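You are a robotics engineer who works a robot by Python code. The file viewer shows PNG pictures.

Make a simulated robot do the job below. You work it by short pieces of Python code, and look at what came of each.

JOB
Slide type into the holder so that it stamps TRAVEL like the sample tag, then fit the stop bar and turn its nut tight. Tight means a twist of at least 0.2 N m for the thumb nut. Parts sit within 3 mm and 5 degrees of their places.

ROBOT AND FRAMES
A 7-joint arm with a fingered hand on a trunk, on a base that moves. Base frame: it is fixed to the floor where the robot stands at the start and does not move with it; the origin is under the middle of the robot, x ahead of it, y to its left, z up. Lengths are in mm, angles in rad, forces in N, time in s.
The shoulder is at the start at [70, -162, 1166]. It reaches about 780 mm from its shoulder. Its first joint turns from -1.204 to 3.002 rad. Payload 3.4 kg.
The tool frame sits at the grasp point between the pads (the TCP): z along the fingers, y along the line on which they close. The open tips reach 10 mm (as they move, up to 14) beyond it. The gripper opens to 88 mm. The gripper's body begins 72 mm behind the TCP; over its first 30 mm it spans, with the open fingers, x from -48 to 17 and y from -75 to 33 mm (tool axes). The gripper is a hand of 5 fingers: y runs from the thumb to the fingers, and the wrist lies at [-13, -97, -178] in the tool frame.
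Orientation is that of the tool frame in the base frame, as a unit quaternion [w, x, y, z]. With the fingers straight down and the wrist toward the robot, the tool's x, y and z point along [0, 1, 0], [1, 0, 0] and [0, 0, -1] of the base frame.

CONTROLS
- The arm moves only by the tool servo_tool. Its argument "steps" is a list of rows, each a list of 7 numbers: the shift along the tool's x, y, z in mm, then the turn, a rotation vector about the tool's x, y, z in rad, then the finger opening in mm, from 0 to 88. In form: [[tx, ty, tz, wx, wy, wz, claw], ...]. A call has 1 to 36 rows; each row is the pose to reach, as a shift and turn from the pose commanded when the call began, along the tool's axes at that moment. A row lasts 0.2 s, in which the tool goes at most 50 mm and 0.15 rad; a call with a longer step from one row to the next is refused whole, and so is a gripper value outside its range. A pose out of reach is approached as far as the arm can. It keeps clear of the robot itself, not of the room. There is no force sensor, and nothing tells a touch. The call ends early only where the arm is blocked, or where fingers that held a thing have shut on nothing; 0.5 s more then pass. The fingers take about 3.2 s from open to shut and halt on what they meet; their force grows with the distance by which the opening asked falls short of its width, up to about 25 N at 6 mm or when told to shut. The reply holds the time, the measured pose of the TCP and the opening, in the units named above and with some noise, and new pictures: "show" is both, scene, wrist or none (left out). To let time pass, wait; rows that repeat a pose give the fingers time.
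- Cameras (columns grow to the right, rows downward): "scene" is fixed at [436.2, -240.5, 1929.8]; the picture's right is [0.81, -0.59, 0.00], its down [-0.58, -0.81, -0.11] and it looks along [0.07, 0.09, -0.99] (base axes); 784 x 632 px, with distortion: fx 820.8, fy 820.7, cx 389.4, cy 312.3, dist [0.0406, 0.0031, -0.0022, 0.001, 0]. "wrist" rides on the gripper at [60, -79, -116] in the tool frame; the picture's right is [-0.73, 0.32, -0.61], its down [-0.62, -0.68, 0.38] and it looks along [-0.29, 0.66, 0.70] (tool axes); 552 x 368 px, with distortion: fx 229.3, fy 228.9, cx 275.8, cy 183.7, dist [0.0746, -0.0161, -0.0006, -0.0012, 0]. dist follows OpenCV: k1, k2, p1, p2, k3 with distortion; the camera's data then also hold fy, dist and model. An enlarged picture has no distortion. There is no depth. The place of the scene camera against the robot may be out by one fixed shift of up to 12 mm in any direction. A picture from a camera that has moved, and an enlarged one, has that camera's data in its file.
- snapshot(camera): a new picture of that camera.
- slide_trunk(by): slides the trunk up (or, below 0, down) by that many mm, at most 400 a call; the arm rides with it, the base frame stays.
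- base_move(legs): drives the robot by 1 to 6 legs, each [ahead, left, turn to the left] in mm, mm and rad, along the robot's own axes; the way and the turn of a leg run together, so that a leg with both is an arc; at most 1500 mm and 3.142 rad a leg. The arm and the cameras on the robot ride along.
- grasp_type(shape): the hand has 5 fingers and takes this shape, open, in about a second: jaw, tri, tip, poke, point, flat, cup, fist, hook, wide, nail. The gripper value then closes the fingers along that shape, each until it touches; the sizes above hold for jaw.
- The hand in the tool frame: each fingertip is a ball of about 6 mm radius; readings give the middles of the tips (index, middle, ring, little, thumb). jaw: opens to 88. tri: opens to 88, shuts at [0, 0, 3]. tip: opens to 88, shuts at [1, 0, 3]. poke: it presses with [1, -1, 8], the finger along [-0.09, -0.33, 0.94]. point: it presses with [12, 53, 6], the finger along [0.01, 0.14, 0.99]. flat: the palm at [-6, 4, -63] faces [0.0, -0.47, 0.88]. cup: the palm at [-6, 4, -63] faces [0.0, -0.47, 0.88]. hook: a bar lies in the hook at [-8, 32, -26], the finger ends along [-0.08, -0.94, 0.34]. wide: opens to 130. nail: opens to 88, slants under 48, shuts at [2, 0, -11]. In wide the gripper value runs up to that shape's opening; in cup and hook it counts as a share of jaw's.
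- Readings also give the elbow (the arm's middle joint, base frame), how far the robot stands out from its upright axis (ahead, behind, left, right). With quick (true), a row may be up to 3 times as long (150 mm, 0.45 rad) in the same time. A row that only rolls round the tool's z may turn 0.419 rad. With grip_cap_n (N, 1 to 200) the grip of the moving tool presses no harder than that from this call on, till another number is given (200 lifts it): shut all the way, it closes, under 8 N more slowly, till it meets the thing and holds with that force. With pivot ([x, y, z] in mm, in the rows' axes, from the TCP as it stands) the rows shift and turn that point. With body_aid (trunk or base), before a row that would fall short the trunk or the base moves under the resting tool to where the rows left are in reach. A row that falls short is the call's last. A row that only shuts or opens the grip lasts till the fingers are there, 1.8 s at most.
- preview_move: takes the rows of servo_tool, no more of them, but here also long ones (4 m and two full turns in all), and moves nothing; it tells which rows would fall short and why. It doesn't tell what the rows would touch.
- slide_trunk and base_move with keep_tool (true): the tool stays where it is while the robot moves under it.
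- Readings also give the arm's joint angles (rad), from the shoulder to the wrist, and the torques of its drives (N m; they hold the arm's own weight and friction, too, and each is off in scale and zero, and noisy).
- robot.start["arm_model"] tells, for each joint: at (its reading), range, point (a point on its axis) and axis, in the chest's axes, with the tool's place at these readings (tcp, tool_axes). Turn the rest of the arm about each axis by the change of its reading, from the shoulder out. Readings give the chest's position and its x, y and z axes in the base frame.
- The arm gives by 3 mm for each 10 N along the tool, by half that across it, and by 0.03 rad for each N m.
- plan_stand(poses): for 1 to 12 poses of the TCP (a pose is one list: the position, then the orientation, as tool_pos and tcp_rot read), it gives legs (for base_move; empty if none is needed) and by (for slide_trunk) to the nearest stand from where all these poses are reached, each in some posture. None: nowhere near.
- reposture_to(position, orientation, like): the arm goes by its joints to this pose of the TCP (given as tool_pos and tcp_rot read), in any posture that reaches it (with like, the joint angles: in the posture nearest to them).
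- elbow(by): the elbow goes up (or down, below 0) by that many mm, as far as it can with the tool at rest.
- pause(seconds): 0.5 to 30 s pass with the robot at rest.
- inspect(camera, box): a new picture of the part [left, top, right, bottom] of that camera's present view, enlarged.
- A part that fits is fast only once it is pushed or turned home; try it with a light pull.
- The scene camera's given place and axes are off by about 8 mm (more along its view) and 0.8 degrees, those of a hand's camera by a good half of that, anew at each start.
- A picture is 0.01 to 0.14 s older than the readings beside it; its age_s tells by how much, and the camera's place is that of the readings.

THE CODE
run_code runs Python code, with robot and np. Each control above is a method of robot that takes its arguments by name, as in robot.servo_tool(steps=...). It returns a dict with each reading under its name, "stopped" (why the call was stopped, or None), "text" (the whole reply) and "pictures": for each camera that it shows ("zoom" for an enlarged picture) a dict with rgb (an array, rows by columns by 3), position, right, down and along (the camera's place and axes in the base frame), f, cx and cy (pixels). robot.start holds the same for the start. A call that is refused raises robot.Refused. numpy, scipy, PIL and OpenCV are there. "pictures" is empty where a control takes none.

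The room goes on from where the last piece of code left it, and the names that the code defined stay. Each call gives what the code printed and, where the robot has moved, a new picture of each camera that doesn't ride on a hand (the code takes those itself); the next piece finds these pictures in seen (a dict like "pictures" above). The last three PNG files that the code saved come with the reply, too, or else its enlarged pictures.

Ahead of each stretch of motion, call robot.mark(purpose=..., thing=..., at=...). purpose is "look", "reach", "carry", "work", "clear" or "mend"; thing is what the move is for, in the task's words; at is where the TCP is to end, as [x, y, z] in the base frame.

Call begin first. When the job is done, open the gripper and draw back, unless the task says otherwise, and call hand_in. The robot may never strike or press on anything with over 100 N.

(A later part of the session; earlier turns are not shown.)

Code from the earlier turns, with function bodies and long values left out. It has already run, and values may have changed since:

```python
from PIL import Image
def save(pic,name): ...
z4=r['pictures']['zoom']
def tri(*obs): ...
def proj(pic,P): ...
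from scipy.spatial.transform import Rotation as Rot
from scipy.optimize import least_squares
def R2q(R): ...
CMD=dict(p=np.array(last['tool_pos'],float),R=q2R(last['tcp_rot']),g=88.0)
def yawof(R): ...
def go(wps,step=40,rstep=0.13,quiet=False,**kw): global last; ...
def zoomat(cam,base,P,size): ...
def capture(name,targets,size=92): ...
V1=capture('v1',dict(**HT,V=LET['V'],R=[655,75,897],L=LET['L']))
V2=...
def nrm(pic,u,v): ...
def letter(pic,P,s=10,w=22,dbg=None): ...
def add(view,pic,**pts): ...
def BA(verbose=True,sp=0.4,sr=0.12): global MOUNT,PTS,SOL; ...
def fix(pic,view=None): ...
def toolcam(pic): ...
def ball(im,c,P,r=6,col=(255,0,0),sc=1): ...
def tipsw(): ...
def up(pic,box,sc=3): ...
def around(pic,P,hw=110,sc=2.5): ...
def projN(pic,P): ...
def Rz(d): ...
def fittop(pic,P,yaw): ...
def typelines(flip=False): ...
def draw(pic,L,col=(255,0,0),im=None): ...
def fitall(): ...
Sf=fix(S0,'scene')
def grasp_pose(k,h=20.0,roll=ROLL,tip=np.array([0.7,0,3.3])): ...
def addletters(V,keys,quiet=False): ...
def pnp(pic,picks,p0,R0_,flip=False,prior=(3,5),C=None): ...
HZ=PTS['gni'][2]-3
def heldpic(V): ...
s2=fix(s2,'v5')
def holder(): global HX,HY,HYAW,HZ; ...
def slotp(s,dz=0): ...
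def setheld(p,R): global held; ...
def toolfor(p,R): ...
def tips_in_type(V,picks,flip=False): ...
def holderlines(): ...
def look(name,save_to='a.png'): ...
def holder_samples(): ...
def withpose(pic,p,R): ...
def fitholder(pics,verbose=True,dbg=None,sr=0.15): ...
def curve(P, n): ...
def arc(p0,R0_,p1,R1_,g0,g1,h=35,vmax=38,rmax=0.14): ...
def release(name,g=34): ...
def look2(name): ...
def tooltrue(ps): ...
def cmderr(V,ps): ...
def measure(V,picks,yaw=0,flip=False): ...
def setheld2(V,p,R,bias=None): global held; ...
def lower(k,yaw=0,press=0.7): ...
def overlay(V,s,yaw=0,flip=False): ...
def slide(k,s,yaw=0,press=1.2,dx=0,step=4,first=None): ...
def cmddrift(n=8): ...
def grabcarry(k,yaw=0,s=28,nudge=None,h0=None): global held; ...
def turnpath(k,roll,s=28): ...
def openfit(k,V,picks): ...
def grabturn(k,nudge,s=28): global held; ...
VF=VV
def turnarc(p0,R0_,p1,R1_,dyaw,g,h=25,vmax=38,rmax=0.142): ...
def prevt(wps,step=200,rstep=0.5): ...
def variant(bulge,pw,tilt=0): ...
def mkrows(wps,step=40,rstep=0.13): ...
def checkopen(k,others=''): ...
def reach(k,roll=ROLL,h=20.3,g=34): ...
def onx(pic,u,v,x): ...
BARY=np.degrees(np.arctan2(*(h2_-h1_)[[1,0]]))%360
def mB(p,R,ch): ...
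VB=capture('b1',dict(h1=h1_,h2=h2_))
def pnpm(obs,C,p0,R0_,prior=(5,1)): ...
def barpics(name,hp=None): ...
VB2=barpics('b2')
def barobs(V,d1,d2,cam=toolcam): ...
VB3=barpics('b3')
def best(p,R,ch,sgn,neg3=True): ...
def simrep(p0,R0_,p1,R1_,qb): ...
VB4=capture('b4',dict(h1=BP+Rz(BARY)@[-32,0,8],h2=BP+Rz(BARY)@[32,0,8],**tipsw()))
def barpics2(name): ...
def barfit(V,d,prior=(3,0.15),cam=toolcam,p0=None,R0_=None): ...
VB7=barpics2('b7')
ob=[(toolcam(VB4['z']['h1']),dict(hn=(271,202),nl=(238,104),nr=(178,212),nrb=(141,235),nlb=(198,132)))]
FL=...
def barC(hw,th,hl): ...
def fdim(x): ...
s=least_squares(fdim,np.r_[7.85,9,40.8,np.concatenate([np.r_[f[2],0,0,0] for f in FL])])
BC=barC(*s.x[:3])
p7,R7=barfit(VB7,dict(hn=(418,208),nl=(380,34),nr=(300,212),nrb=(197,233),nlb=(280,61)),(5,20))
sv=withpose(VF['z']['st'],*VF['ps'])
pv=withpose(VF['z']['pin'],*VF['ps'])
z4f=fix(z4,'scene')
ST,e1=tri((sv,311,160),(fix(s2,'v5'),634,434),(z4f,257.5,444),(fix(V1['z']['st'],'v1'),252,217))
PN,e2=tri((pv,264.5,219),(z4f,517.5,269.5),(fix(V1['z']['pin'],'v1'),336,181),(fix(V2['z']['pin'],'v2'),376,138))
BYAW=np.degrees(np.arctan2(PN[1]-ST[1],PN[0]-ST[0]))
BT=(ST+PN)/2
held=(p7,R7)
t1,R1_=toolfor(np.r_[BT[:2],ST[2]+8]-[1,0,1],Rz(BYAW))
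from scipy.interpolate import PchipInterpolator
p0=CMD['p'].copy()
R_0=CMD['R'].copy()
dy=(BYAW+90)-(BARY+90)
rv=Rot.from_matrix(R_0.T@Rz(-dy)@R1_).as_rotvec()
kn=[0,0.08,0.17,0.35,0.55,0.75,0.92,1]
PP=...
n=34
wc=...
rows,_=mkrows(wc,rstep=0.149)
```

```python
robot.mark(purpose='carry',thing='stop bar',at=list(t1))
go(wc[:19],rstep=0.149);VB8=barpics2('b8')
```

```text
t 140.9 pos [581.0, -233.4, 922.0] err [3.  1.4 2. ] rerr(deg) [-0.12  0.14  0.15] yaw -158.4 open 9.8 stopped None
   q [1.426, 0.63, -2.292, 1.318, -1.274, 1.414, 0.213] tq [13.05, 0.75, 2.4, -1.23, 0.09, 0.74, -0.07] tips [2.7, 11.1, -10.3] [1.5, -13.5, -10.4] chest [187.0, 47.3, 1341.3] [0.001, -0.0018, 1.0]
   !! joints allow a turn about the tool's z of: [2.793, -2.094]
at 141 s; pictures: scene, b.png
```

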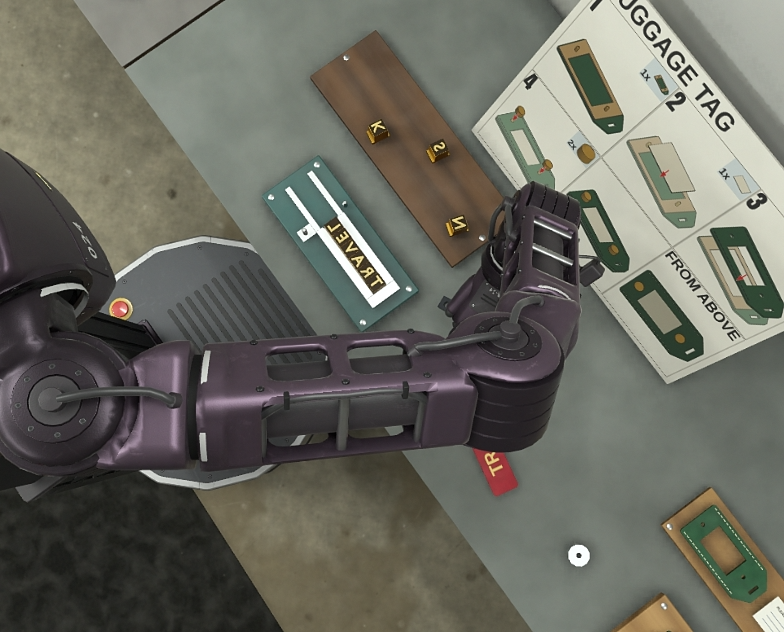

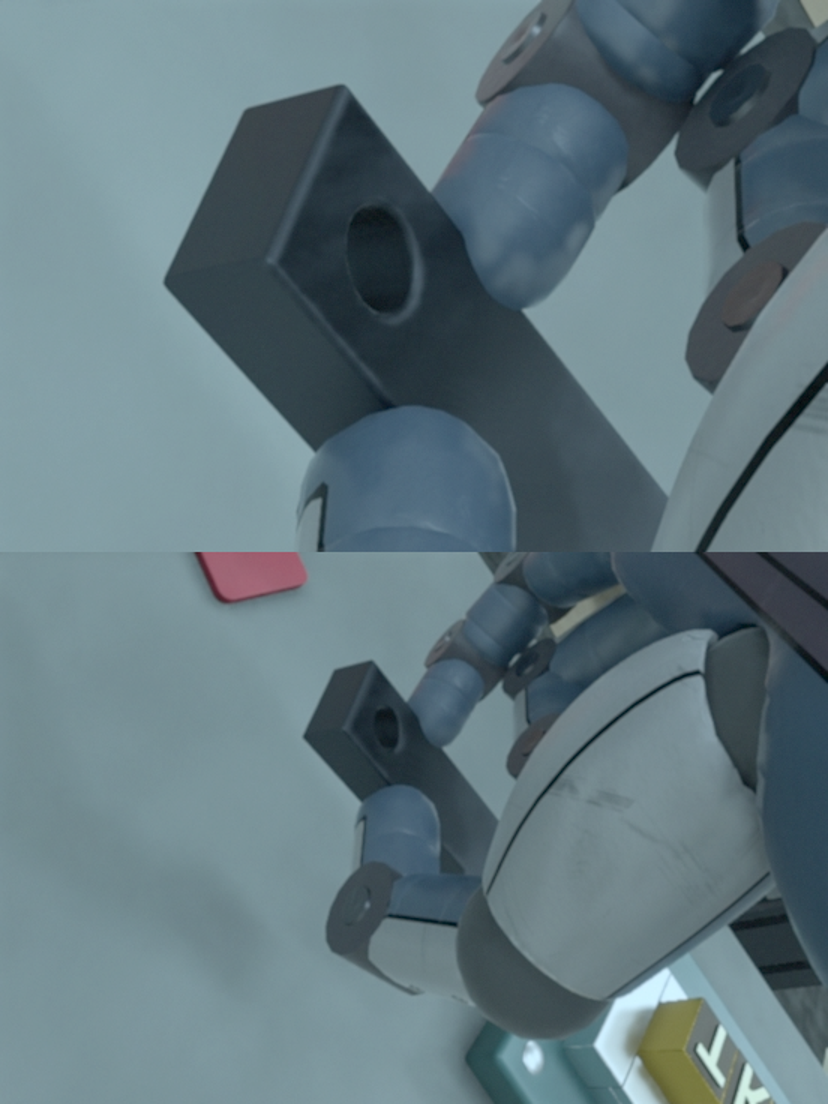

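```python
p8,R8=barfit(VB8,dict(hn=(386,261),nl=(345,84),nr=(268,263),nrb=(163,281),nlb=(245,109)),(5,20),p0=p7,R0_=R7)
go(wc[19:],rstep=0.149);dr=cmddrift(4)
def barpics3(name):
    V=capture(name,{});c=fix(V['base']);tc=toolcam(V['base'])
    V['z']['h1']=zoomat('wrist',tc,np.array([10,0,-5.]),92);V['z']['wide']=zoomat('wrist',tc,np.array([0,-8,10.]),260)
    V['z']['st']=zoomat('wrist',c,ST-[0,0,10],92)
    V['sc']=fix(zoomat('scene',Sf,[515,0,890],110),'scene')
    ims=[np.clip(255*(V['z'][k]['rgb'][:368]/255.)**0.7,0,255).astype(np.uint8) for k in('h1','wide')]
    Image.fromarray(np.vstack(ims)).resize((828,1104),Image.BICUBIC).save('b.png');save(V['sc'],'a.png');return V
VB9=barpics3('b9')
```

```text
pose [-14.98  -2.79   0.63] rpy [ 177.67  -16.51 -179.99] res [-2.  -1.3  1.5 -0.3  0.5 -0.5 -0.6  1.8  0.6  0.4]
index [-20.058  13.65    6.01 ] thumb [-18.932 -10.948   5.448]
t 144.8 pos [494.0, 1.0, 896.2] err [-1.9  0.2  1.9] rerr(deg) [0.21 0.06 0.28] yaw 89.7 open 8.8 stopped None
   q [0.63, 0.881, -1.559, 2.077, -2.585, 0.557, 2.901] tq [7.28, 2.58, 2.82, 4.02, 0.0, -0.6, -0.06] tips [2.4, 10.2, -10.1] [3.9, -13.3, -11.3] chest [186.5, 46.5, 1340.7] [0.0003, -0.0017, 1.0]
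   !! joints allow a turn about the tool's z of: [0.524, -3.142]
cmd drift [-0.17 -0.3   0.39] [0.14 0.19 0.19]
at 145 s; pictures: scene, b.png, a.png
```

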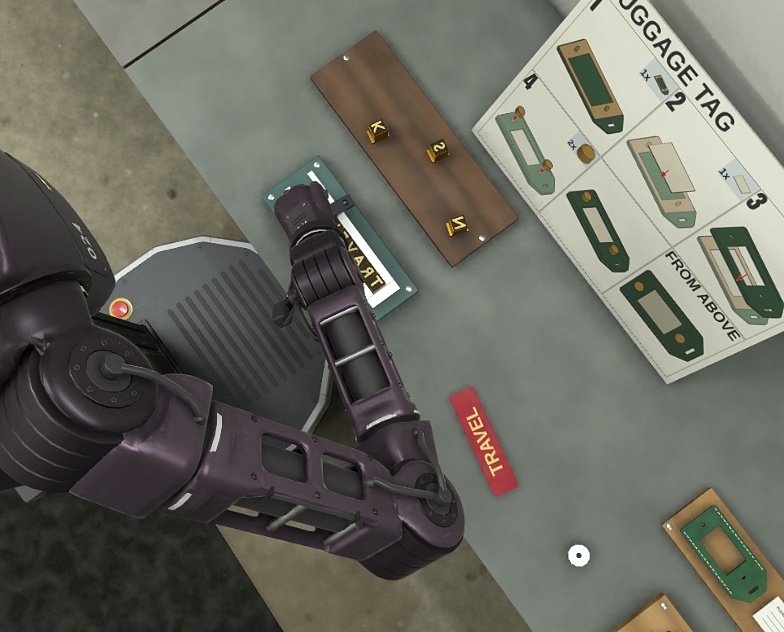

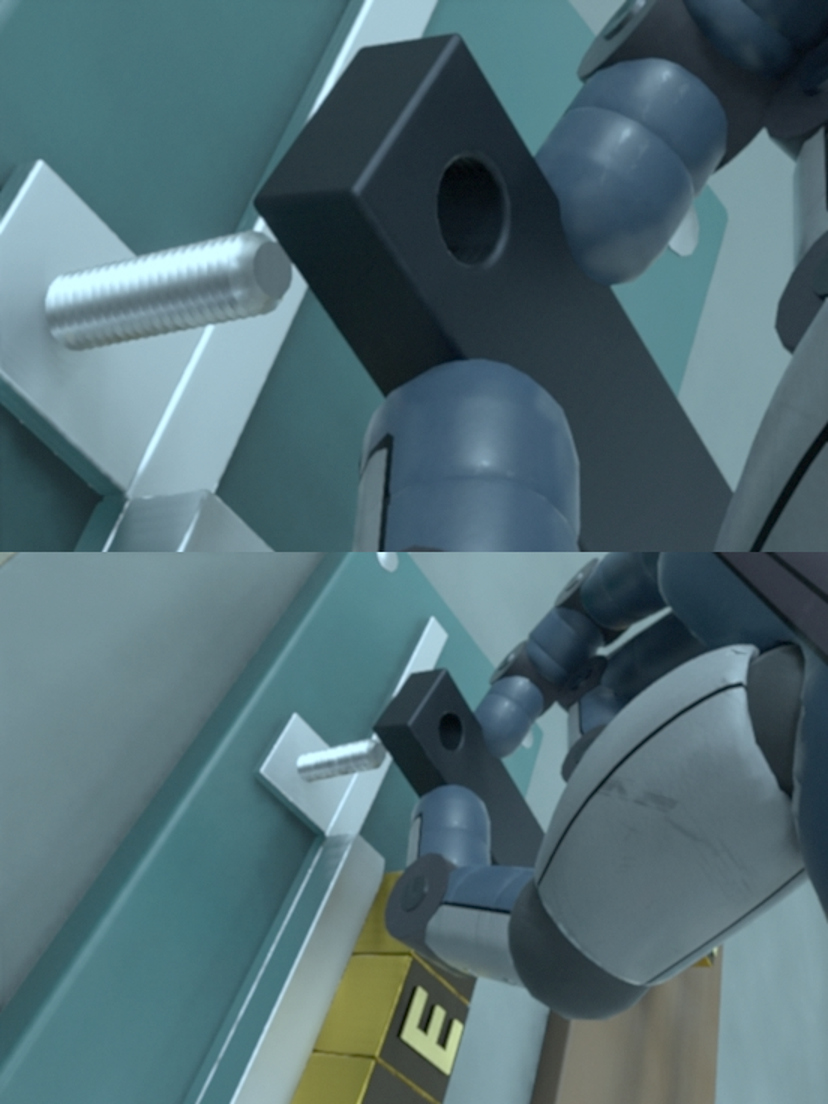

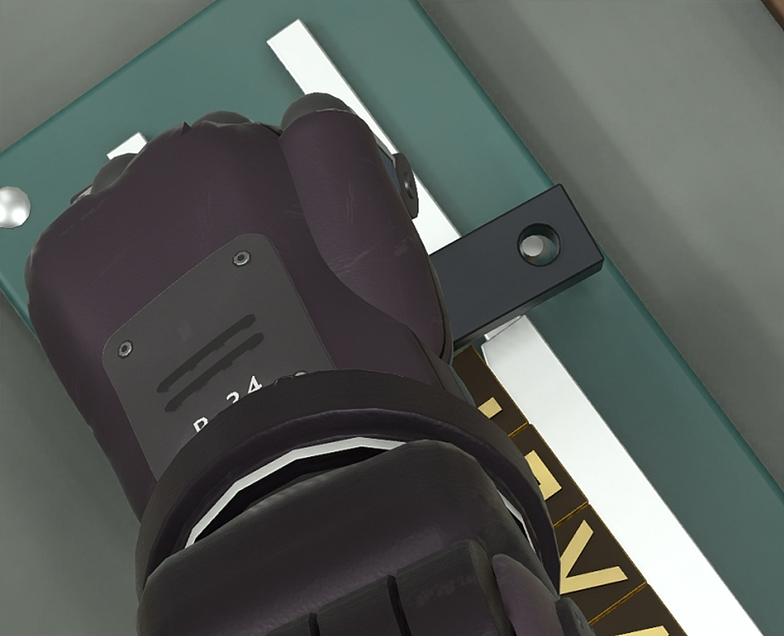

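```python
def wristpose(V,extra,zk='h1',sc=1.5):
    pics=[fix(V['z'][k]) for k in('wide','h1','st') if V['z'].get(k) is not None];ps=fitholder(pics)
    c=withpose(V['z'][zk],*ps);uv=(np.array([e[1] for e in extra])+.5)/sc-.5;P=np.array([e[0] for e in extra])
    print('check px',(projN(c,P)-uv).round(1).tolist())
    s=least_squares(lambda x:np.r_[(projN(withpose(c,ps[0]+x,ps[1]),P)-uv).ravel()/1.0,x/0.5],np.zeros(3));print('shift',s.x,s.fun[:-3].round(1));return ps[0]+s.x,ps[1]
ps=wristpose(VB9,[(ST,(272,270)),(PTS['pa'],(39,159)),(PTS['lno'],(207,490))]);VB9['ps']=ps;cmderr(VB9,ps)
def barworld(V,dw,ds):
    cv={k:((u+.5)/1.5-.5,(v+.5)/1.5-.5) for k,(u,v) in dw.items()}
    p,R=pnpm([(withpose(V['z']['h1'],*V['ps']),cv),(V['sc'],ds)],BC,CMD['p']+CMD['R']@held[0],CMD['R']@held[1],prior=(5,10))
    print('near hole bottom - stud top',p+R@[-32,0,0]-ST,'far hole bottom - pin top',p+R@[32,0,0]-PN)
    pt,Rt=tooltrue(V['ps']);print('index',R.T@(pt+Rt@V['tips'][0]-p),'thumb',R.T@(pt+Rt@V['tips'][4]-p),'thumb world',pt+Rt@V['tips'][4]);return p,R
p,R=barworld(VB9,dict(hn=(474,209),nl=(457,33),nr=(355,192),nrb=(254,202),nlb=(363,46)),dict(hf=(539,244),fl=(561,183),fr=(603,260),frb=(600,271)))
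print(proj(VB9['sc'],PN))
```

```text
cam corr [2.06 0.49 0.67] [0.   0.03 0.12] n 133 med res mm 0.18
check px [[0.7, -4.1], [-1.9, -1.5], [-1.5, 1.6]]
shift [-0.511 -0.312  0.487] [ 1.3 -2.6 -0.7  0.3 -0.7  2.3]
b9 true-cmd [1.45 0.31 1.42] [0.22 0.15 0.22]
pose [510.47  -3.46 897.52] rpy [ 4.21  4.5  -5.99] res [-0.3  0.2  3.  -1.2  0.8  0.  -2.2 -0.1 -2.   0.   0.9  0.9 -0.7  1.1  1.1 -1.1  0.9 -1.6]
near hole bottom - stud top [-1.257  1.266  9.336] far hole bottom - pin top [-1.603 -4.796 12.41 ]
index [-20.021  12.92    5.229] thumb [-19.449 -10.596   6.851] thumb world [490.503 -12.5   905.085]
[532.165 246.066]
at 145 s; pictures: none, as the robot has not moved
```

```python
setheld(p,R)
def barpose(h,droop=3.0,d=(0,0)):
    Rb=Rz(BYAW)@Rot.from_euler('y',droop,degrees=True).as_matrix();return toolfor(ST+[d[0],d[1],h]+Rb@[32,0,0],Rb)
a=barpose(6);b=barpose(2)
robot.mark(purpose='carry',thing='stop bar',at=list(b[0]))
go([a+(0,2),b+(0,2.1)],rstep=0.05);VB10=barpics3('b10')
```

```text
held [-15.019  -4.027   0.638]
t 146.1 pos [496.8, 0.7, 886.7] err [-0.3 -0.1 -0.5] rerr(deg) [ 0.03 -0.05  0.18] yaw 95.3 open 8.8 stopped None
   q [0.56, 0.838, -1.452, 2.047, -2.473, 0.67, 2.658] tq [6.39, 3.33, 2.82, 4.32, -0.07, -0.63, -0.01] tips [2.4, 10.2, -10.1] [3.1, -13.8, -10.8] chest [186.0, 46.9, 1341.3] [0.0002, -0.0016, 1.0]
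   !! joints allow a turn about the tool's z of: [0.524, -2.967]
at 146 s; pictures: scene, b.png, a.png
```

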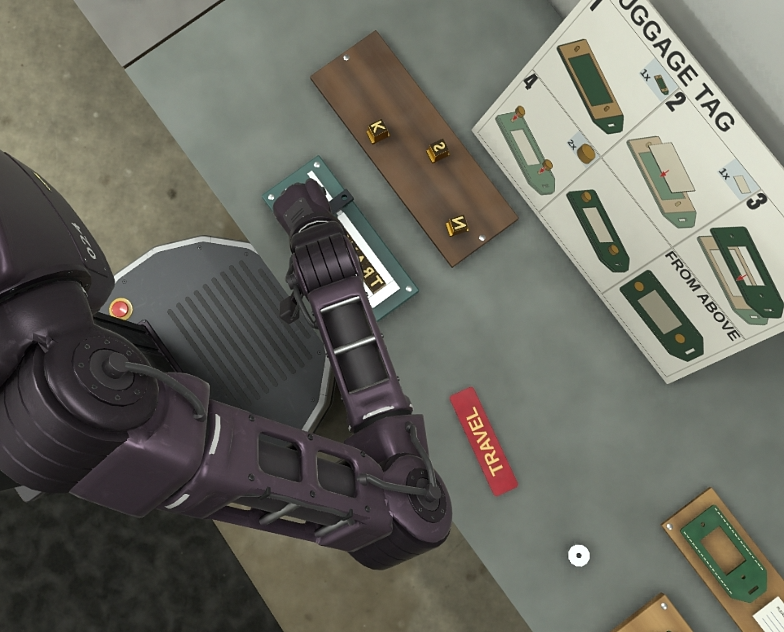

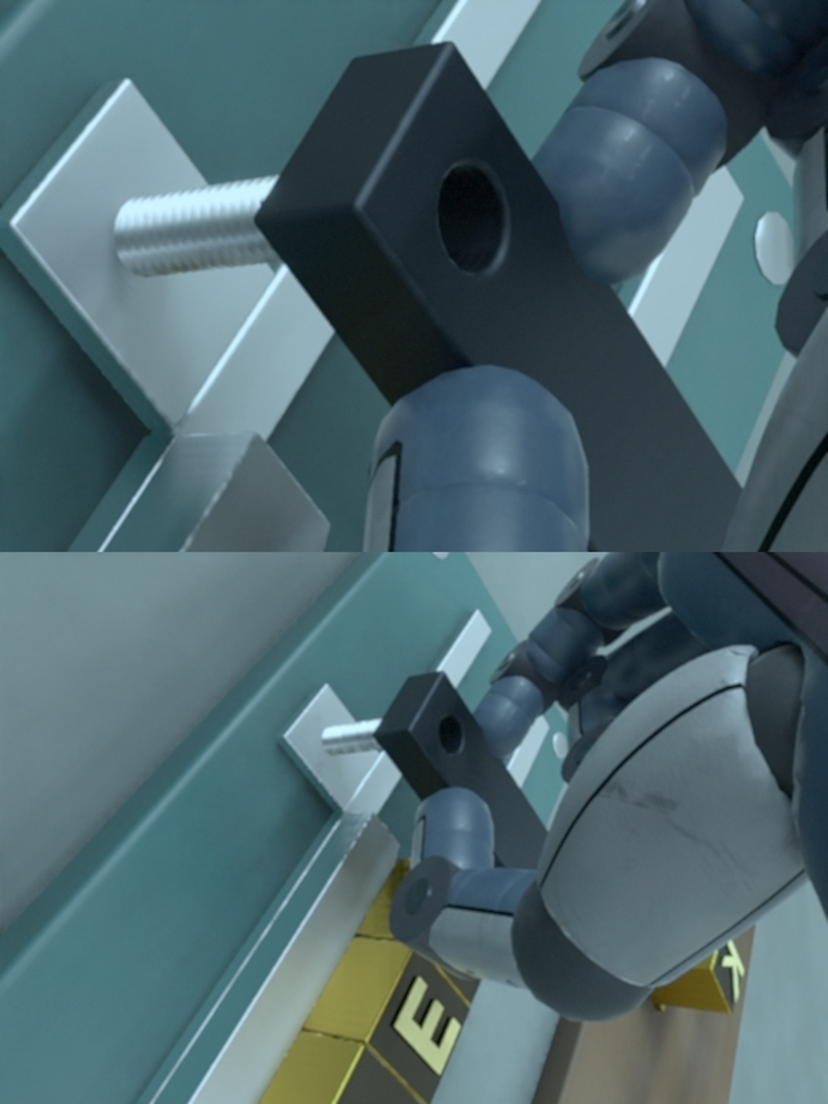

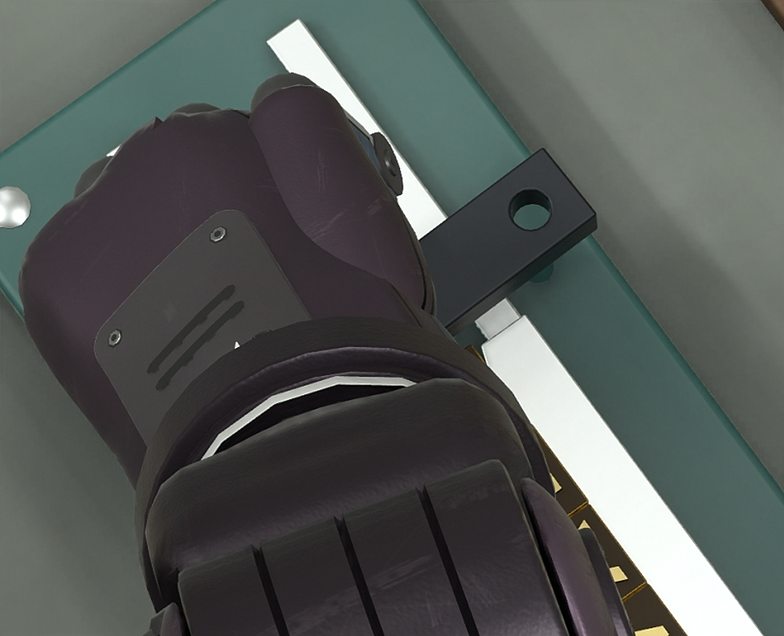

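```python
ps=wristpose(VB10,[(PTS['pb'],(10,225)),(PTS['pa'],(128,78)),(PTS['lno'],(256,432)),(PTS['lni'],(330,525))]);VB10['ps']=ps;cmderr(VB10,ps)
p,R=barworld(VB10,dict(hn=(475,218),nl=(451,41),nr=(359,208),nrb=(254,218),nlb=(354,58)),dict(hf=(530.5,209),fl=(543,148),fr=(597,216),frb=(596,227)))
```

```text
cam corr [1.11 0.79 0.31] [ 0.   -0.07  0.1 ] n 162 med res mm 0.13
check px [[-0.9, -2.3], [-2.1, -0.9], [-2.1, 2.3], [-3.2, 1.0]]
shift [-0.253 -0.251  0.066] [ 1.4 -2.2 -0.1 -0.6 -0.1  2.1 -1.4  0.6]
b10 true-cmd [2.34 0.2  0.83] [-0.09 -0.16  0.28]
pose [513.67  -1.11 890.22] rpy [-1.67  2.37  1.51] res [-0.9 -0.3  2.7 -0.4 -0.2 -0.4 -1.2  1.1 -0.7 -0.3  0.5  0.8 -0.   0.  -1.  -2.3  1.3  1. ]
near hole bottom - stud top [ 1.71  -0.549  0.839] far hole bottom - pin top [1.834 1.735 6.296]
index [-20.333  12.546   5.931] thumb [-19.619 -11.45    6.746] thumb world [494.665 -12.86  898.098]
at 146 s; pictures: none, as the robot has not moved
```

```python
setheld(p,R)
a=barpose(0.9,2.4);b=barpose(-2.5,2.4)
robot.mark(purpose='carry',thing='stop bar',at=list(b[0]))
go([a+(0,1),b+(0,1.2)],rstep=0.03);VB11=barpics3('b11')
```

```text
held [-16.487  -3.558   1.894]
t 147.5 pos [494.3, -0.2, 886.1] err [-1.2 -1.2  2.1] rerr(deg) [-0.02 -0.28 -0.02] yaw 93.0 open 8.7 stopped None
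   q [0.429, 0.836, -1.312, 2.051, -2.475, 0.675, 2.608] tq [5.85, 3.28, 2.64, 4.57, -0.05, -0.53, 0.02] tips [2.4, 10.2, -10.1] [3.1, -13.8, -10.8] chest [185.3, 45.4, 1339.1] [0.0002, -0.0016, 1.0]
   !! joints allow a turn about the tool's z of: [0.349, -2.967]
at 147 s; pictures: scene, b.png, a.png
```

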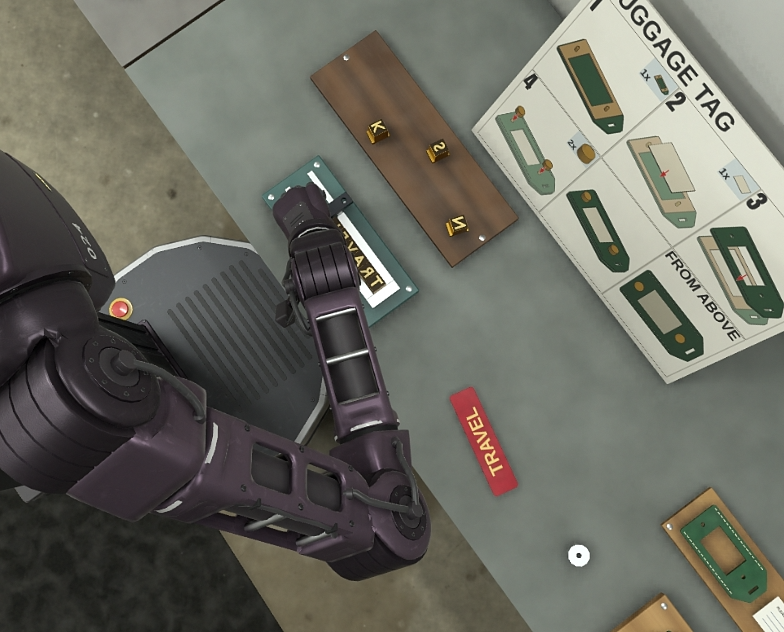

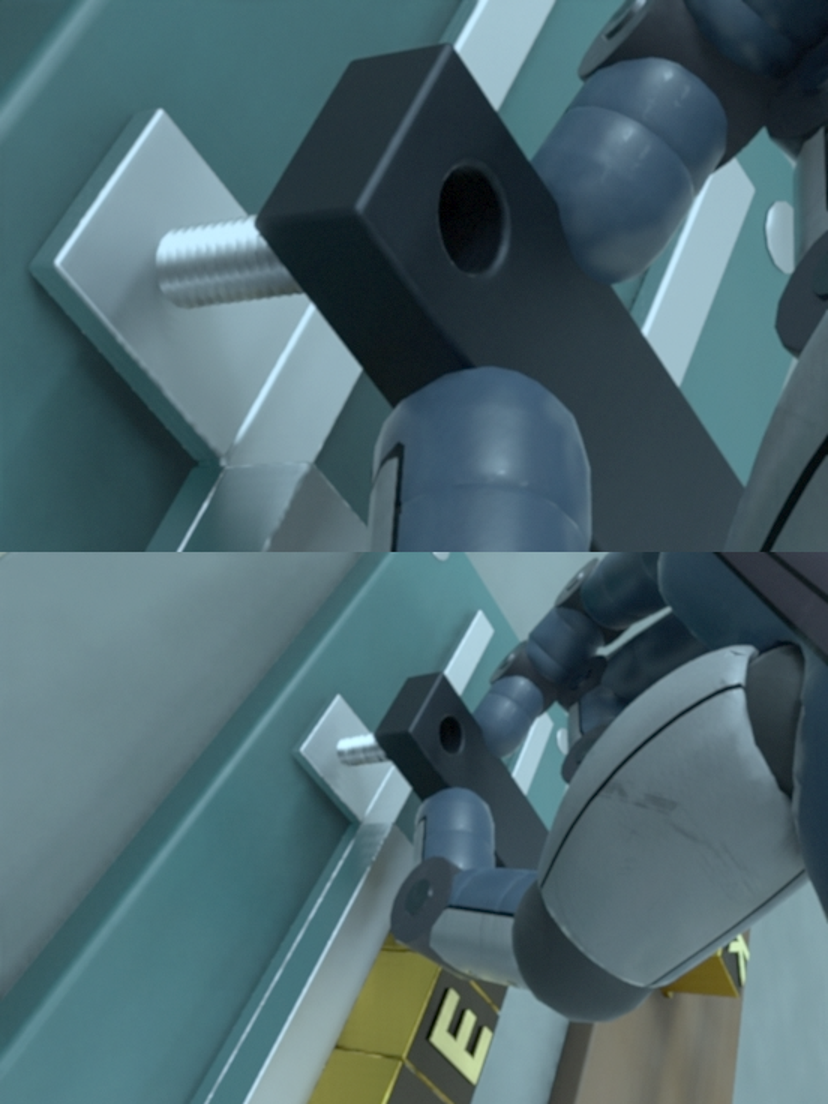

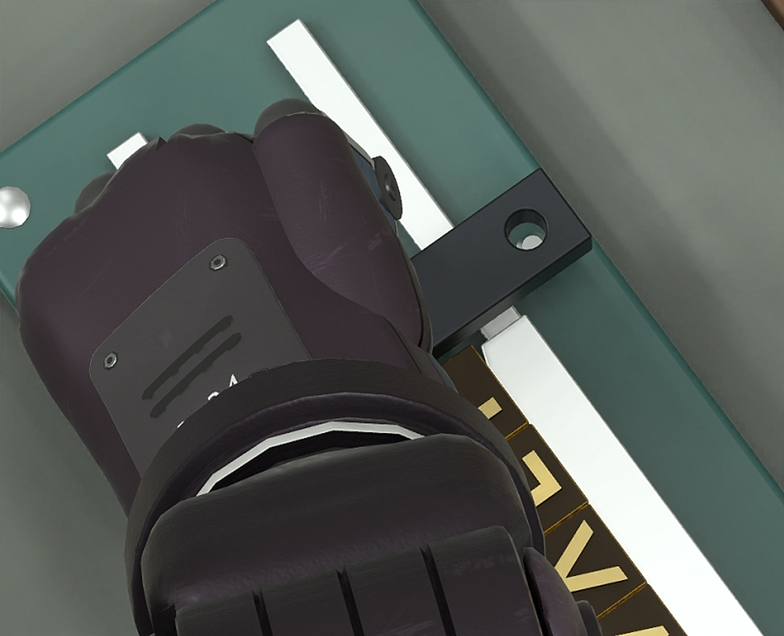

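```python
ps=wristpose(VB11,[(PTS['pb'],(55,265)),(PTS['pa'],(161,108)),(PTS['lno'],(312,462))]);VB11['ps']=ps;cmderr(VB11,ps)
p,R=barworld(VB11,dict(hn=(475,220),nl=(451,43),nr=(359,209),nrb=(254,220),nlb=(353,60)),dict(hf=(526,229.5),fl=(541,168),fr=(592,238),frb=(591,249)))
```

```text
cam corr [ 2.38  0.39 -0.37] [ 0.03 -0.04  0.02] n 160 med res mm 0.15
check px [[-0.4, -4.5], [-1.3, -2.3], [-2.6, -0.5]]
shift [-0.295  0.077 -0.026] [ 1.1 -2.   0.   0.1 -1.2  1.9]
b11 true-cmd [ 1.38 -0.13  1.26] [ 0.15 -0.24  0.12]
pose [511.21  -1.63 887.09] rpy [ 0.14  2.31 -0.32] res [-1.  -1.   2.  -0.9  0.1  0.4 -0.9  1.3 -0.6 -0.6  0.9  0.6 -0.1  0.4 -0.4 -1.6  1.   0.2]
near hole bottom - stud top [-0.762 -0.049 -2.324] far hole bottom - pin top [-0.615  0.192  3.201]
index [-20.47   12.323   6.165] thumb [-19.91  -11.679   6.926] thumb world [491.529 -13.214 894.781]
at 147 s; pictures: none, as the robot has not moved
```

```python
setheld(p,R)
a=barpose(-4.5,2.4,(-0.1,0));b=barpose(-11.5,2.4,(-0.1,0))
robot.mark(purpose='carry',thing='stop bar',at=list(b[0]))
go([a+(0,1.2),b+(0,1.8)],rstep=0.03);VB12=barpics3('b12')
```

```text
held [-15.829  -3.448   1.459]
t 148.9 pos [495.5, 1.4, 875.4] err [-0.6  0.5  0.7] rerr(deg) [ 0.   -0.26  0.18] yaw 93.0 open 9.0 stopped None
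   q [0.424, 0.82, -1.316, 2.014, -2.471, 0.667, 2.594] tq [6.32, 3.34, 3.3, 3.44, -0.29, -0.51, -0.09] tips [2.4, 10.2, -10.1] [0.4, -14.2, -11.6] chest [184.8, 46.7, 1339.9] [-0.0005, -0.0015, 1.0]
   !! joints allow a turn about the tool's z of: [0.349, -2.967]
at 149 s; pictures: scene, b.png, a.png
```

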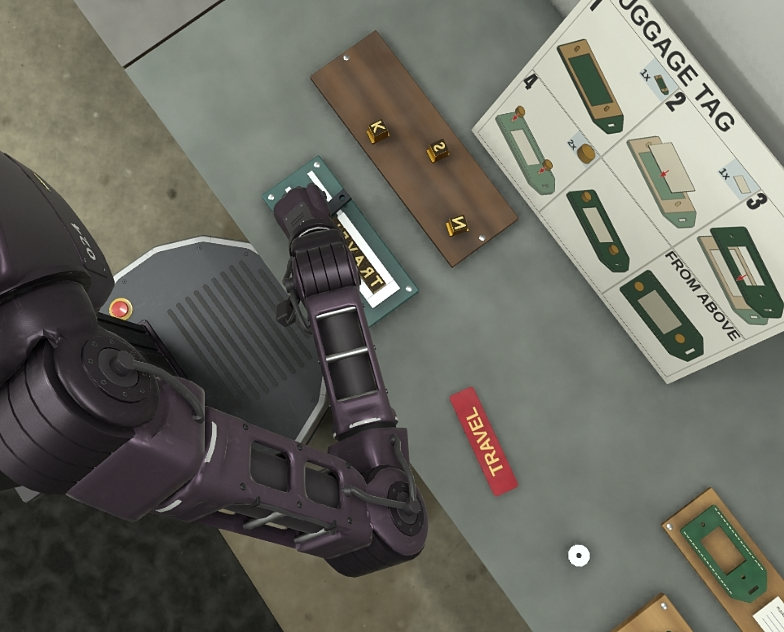

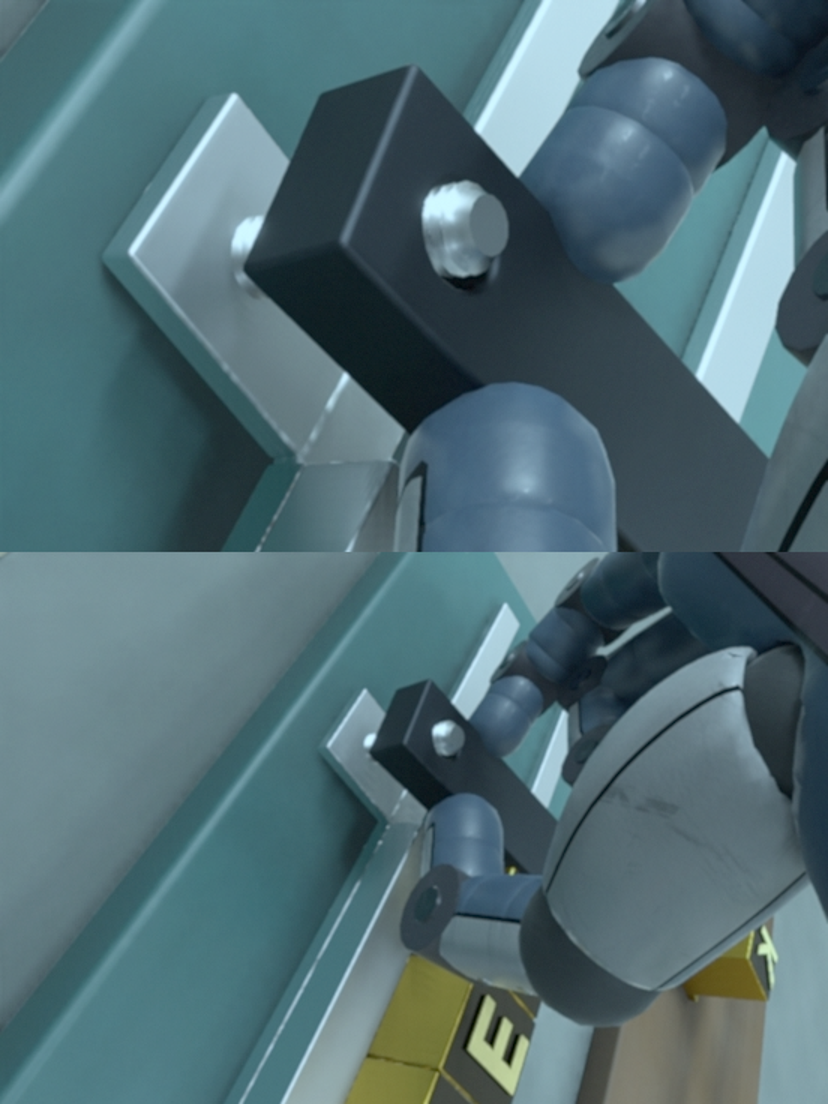

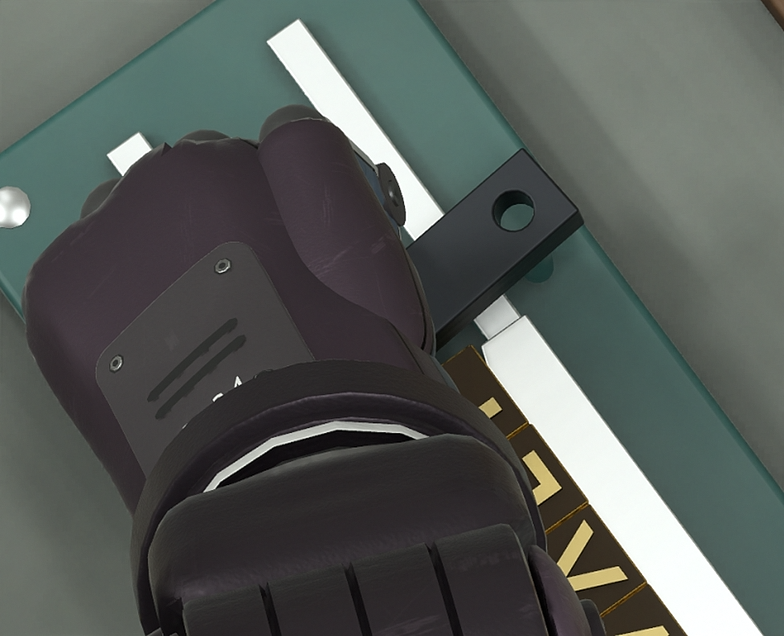

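```python
ps=wristpose(VB12,[(PTS['pb'],(129,254)),(PTS['pa'],(234,93)),(PTS['lno'],(394,460))]);VB12['ps']=ps;cmderr(VB12,ps)
p,R=barworld(VB12,dict(nl=(415,65),nr=(343,243),nrb=(242,268),nlb=(322,93)),dict(hf=(513.5,210),fl=(524,148),fr=(582,213),frb=(583,223)))
```

```text
cam corr [ 2.69 -0.15  0.83] [-0.06 -0.    0.01] n 178 med res mm 0.12
check px [[0.0, -4.7], [-1.2, -3.0], [-2.7, -2.7]]
shift [-0.228  0.296 -0.187] [ 1.2 -1.2  0.   0.1 -1.3  1. ]
b12 true-cmd [0.89 0.15 2.54] [-0.14 -0.05  0.12]
pose [512.86   0.32 880.33] rpy [-3.53 -2.2   4.33] res [ 1.6 -1.1 -0.4  0.5 -0.7  0.3 -0.8 -0.3  1.7  1.   0.   0.5 -2.5 -2.5  2.   0.5]
near hole bottom - stud top [  0.976  -0.692 -11.602] far hole bottom - pin top [ 0.946  4.735 -1.041]
index [-20.422  11.981   7.345] thumb [-19.42  -12.511   8.198] thumb world [494.072 -13.119 888.526]
at 149 s; pictures: none, as the robot has not moved
```

```python
def about(c,Rw,d=(0,0,0)): return (c+Rw@(CMD['p']-c)+np.array(d),Rw@CMD['R'])
Ry=lambda d:Rot.from_euler('y',d,degrees=True).as_matrix()
Rx=lambda d:Rot.from_euler('x',d,degrees=True).as_matrix()
cst=ST+[0,0,-7]
a=about(cst,Rz(-3)@Ry(0.5)@Rx(0.7));b=about(cst,Rz(-4.6)@Ry(1.5)@Rx(1.2))
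robot.mark(purpose='mend',thing='stop bar',at=list(b[0]))
go([a+(0,2),b+(0,2)],rstep=0.02);VB13=barpics3('b13')
```

```text
t 150.3 pos [494.2, -0.9, 875.2] err [-1.8 -0.7  0.8] rerr(deg) [ 0.08 -0.1  -0.  ] yaw 88.2 open 9.0 stopped None
   q [0.276, 0.798, -1.141, 2.014, -2.463, 0.702, 2.562] tq [6.17, 4.89, 2.72, 3.47, -0.14, -0.22, -0.1] tips [2.4, 10.2, -10.1] [0.4, -14.2, -11.6] chest [185.8, 48.1, 1341.2] [0.0001, -0.0011, 1.0]
   !! joints allow a turn about the tool's z of: [0.349, -3.142]
at 150 s; pictures: scene, b.png, a.png
```

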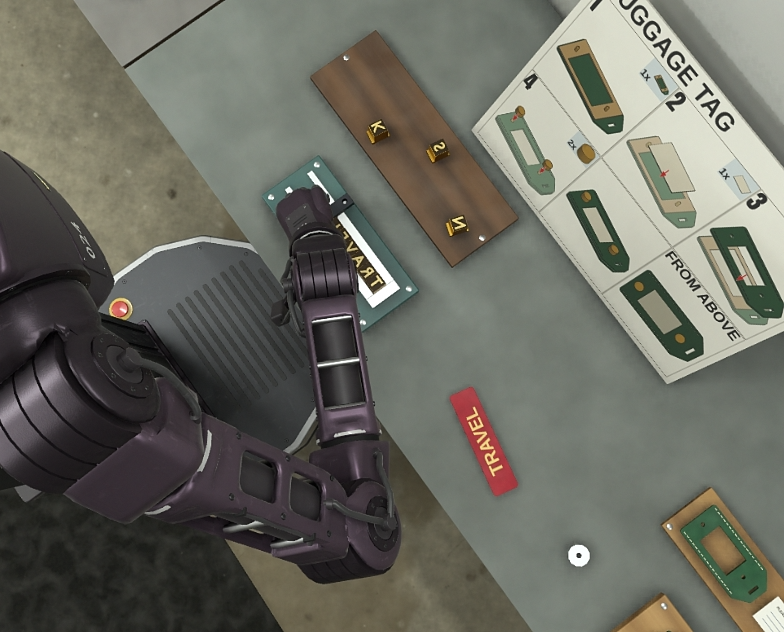

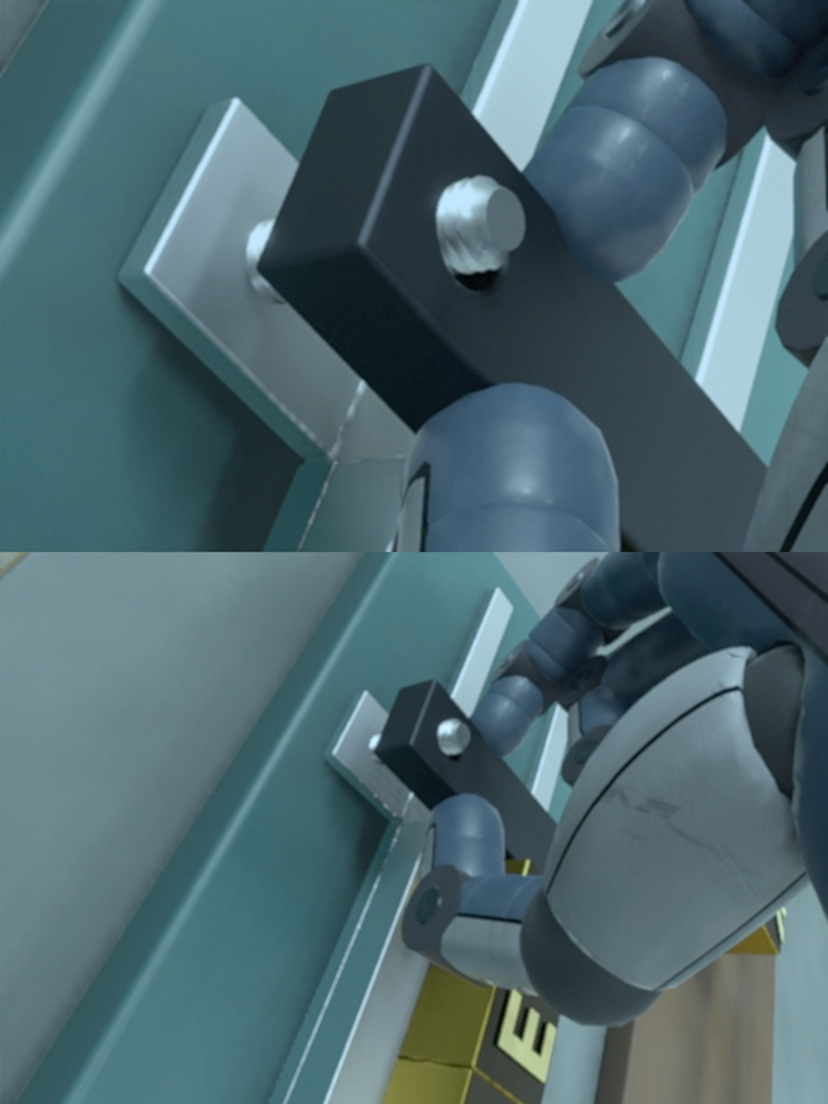

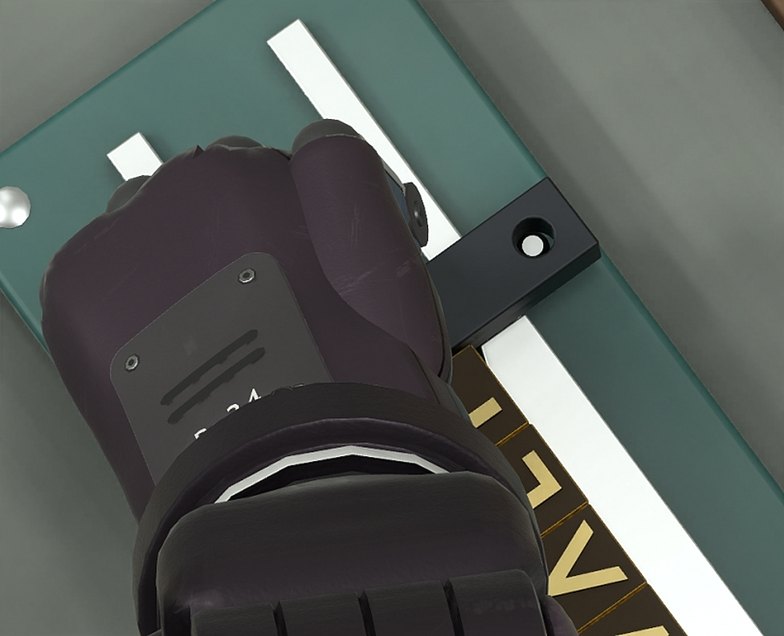

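```python
ps=wristpose(VB13,[(PTS['pb'],(145,274)),(PTS['pa'],(237,98))]);VB13['ps']=ps;cmderr(VB13,ps)
p,R=barworld(VB13,dict(nl=(429,63),nr=(360,245),nrb=(256,267),nlb=(332,90)),dict(hf=(534.5,237),fl=(549,177),fr=(600,245),frb=(600,256)))
e=p+R@[32,0,0]-PN
assert np.abs(e[:2]).max()<1.7
b=about(cst,Ry(3.5),(-0.4,0,-1.0))
robot.mark(purpose='carry',thing='stop bar',at=list(b[0]))
go([b+(0,2)],rstep=0.025);VB14=barpics3('b14')
```

```text
cam corr [ 1.29 -0.3  -0.37] [-0.21 -0.    0.03] n 176 med res mm 0.18
check px [[0.5, -5.9], [-1.8, -3.1]]
shift [-0.172  0.497 -0.214] [ 1.  -1.2 -1.1  1.1]
b13 true-cmd [0.86 0.02 1.27] [-0.07 -0.11  0.1 ]
pose [512.56  -2.27 878.13] rpy [-2.65  1.15 -0.07] res [ 1.8 -0.3 -0.  -0.2 -1.4  0.3 -0.6 -0.1  0.4  0.8 -0.5 -0.1 -0.9 -2.   1.6  0.9]
near hole bottom - stud top [  0.563  -0.834 -11.929] far hole bottom - pin top [ 0.75  -0.309 -5.109]
index [-20.452  12.069   6.878] thumb [-19.632 -12.436   7.548] thumb world [493.077 -14.323 886.635]
t 151.1 pos [494.1, -0.9, 874.5] err [-0.9 -0.7  2.1] rerr(deg) [-0.09 -0.48 -0.13] yaw 88.1 open 9.7 stopped None
   q [0.309, 0.791, -1.154, 1.995, -2.384, 0.728, 2.552] tq [4.9, 4.29, 1.37, 1.85, -0.09, 0.45, -0.09] tips [2.2, 11.0, -10.4] [0.4, -14.2, -11.6] chest [185.4, 48.0, 1341.3] [-0.0002, -0.0011, 1.0]
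   !! joints allow a turn about the tool's z of: [0.524, -3.142]
at 151 s; pictures: scene, b.png, a.png
```

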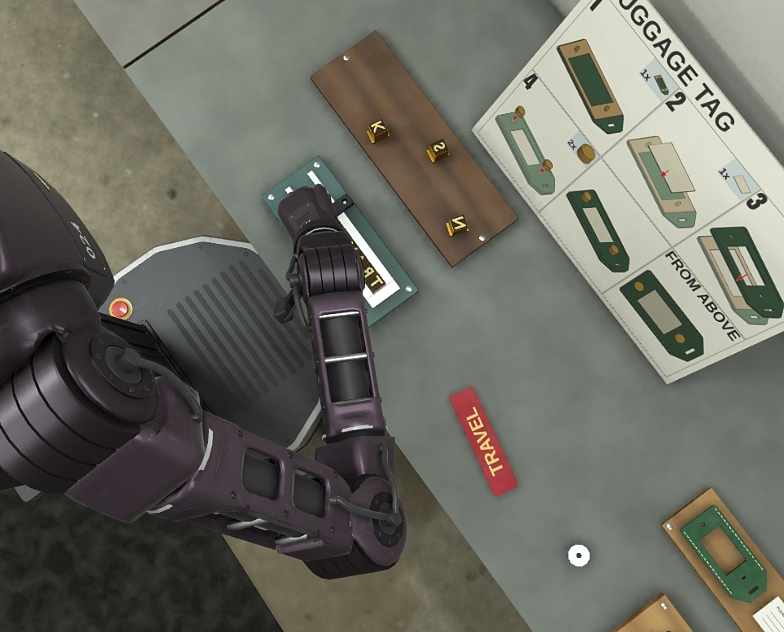

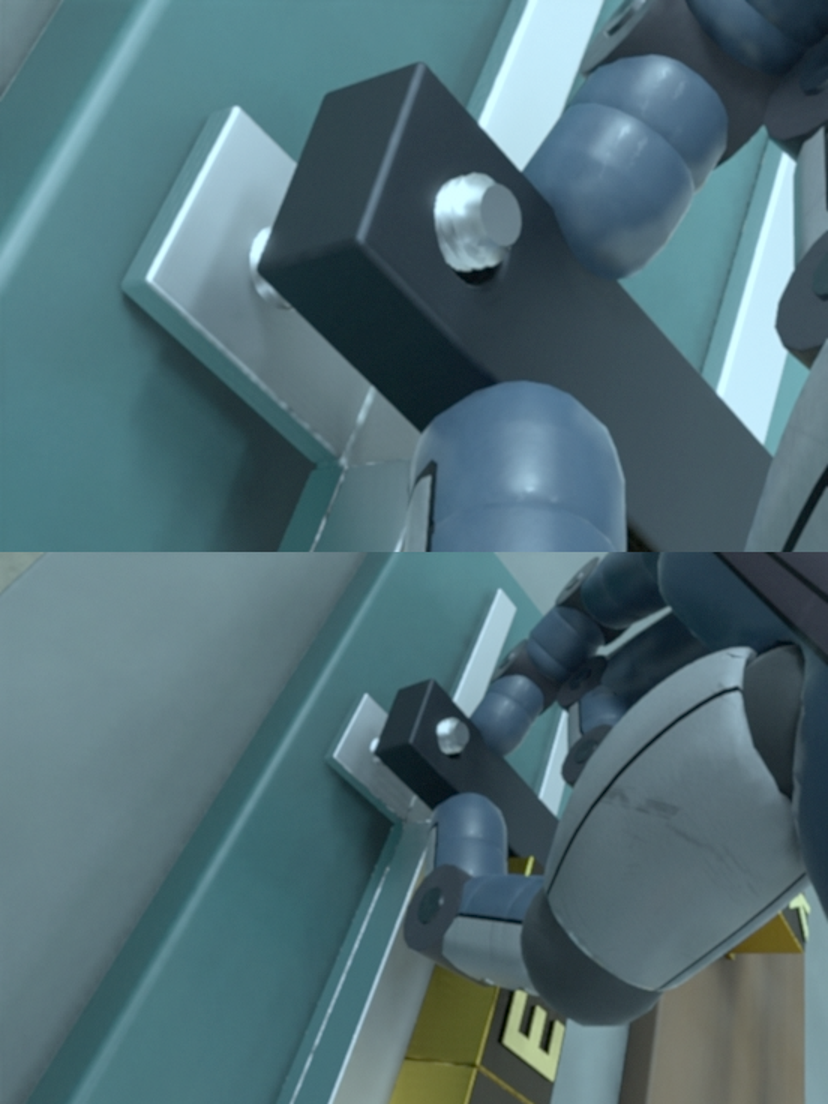

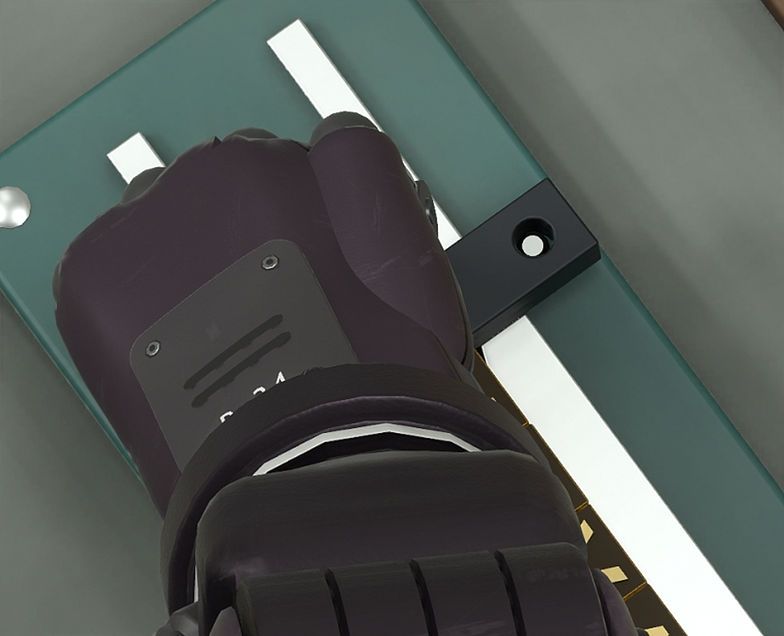

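```python
a=about(cst,Rz(0.3),(-0.5,1.3,1.0));b=about(cst,Rz(0.5),(-0.7,1.5,0.3))
robot.mark(purpose='carry',thing='stop bar',at=list(b[0]))
go([a+(0,2),b+(0,2)],rstep=0.025)
sc1=zoomat('scene',Sf,[515,0,890],110);save(sc1,'c.png')
robot.mark(purpose='clear',thing='stop bar',at=list(b[0]))
go([b+(24,)]);VB15=barpics3('b15')
```

```text
t 151.9 pos [494.0, -0.6, 873.5] err [-0.3 -2.1  0.8] rerr(deg) [ 0.21 -0.02 -0.02] yaw 88.7 open 9.3 stopped None
   q [0.314, 0.791, -1.159, 1.99, -2.365, 0.724, 2.538] tq [4.81, 3.44, 1.77, 4.07, 0.2, -0.28, -0.05] tips [2.0, 10.4, -9.9] [0.4, -14.2, -11.6] chest [186.2, 47.8, 1341.1] [0.0004, -0.0013, 1.0]
   !! joints allow a turn about the tool's z of: [0.524, -3.142]
t 153.9 pos [494.4, -0.8, 873.4] err [ 0.1 -2.3  0.7] rerr(deg) [ 0.22 -0.02 -0.14] yaw 88.6 open 24.6 stopped None
   q [0.318, 0.791, -1.161, 1.984, -2.358, 0.723, 2.532] tq [5.9, 3.02, 2.32, 4.28, 0.04, -0.44, -0.04] tips [2.2, 18.3, -9.5] [0.2, -20.0, -10.6] chest [186.1, 46.9, 1340.5] [0.0001, -0.0016, 1.0]
   !! joints allow a turn about the tool's z of: [0.524, -3.142]
at 154 s; pictures: scene, c.png, b.png, a.png
```

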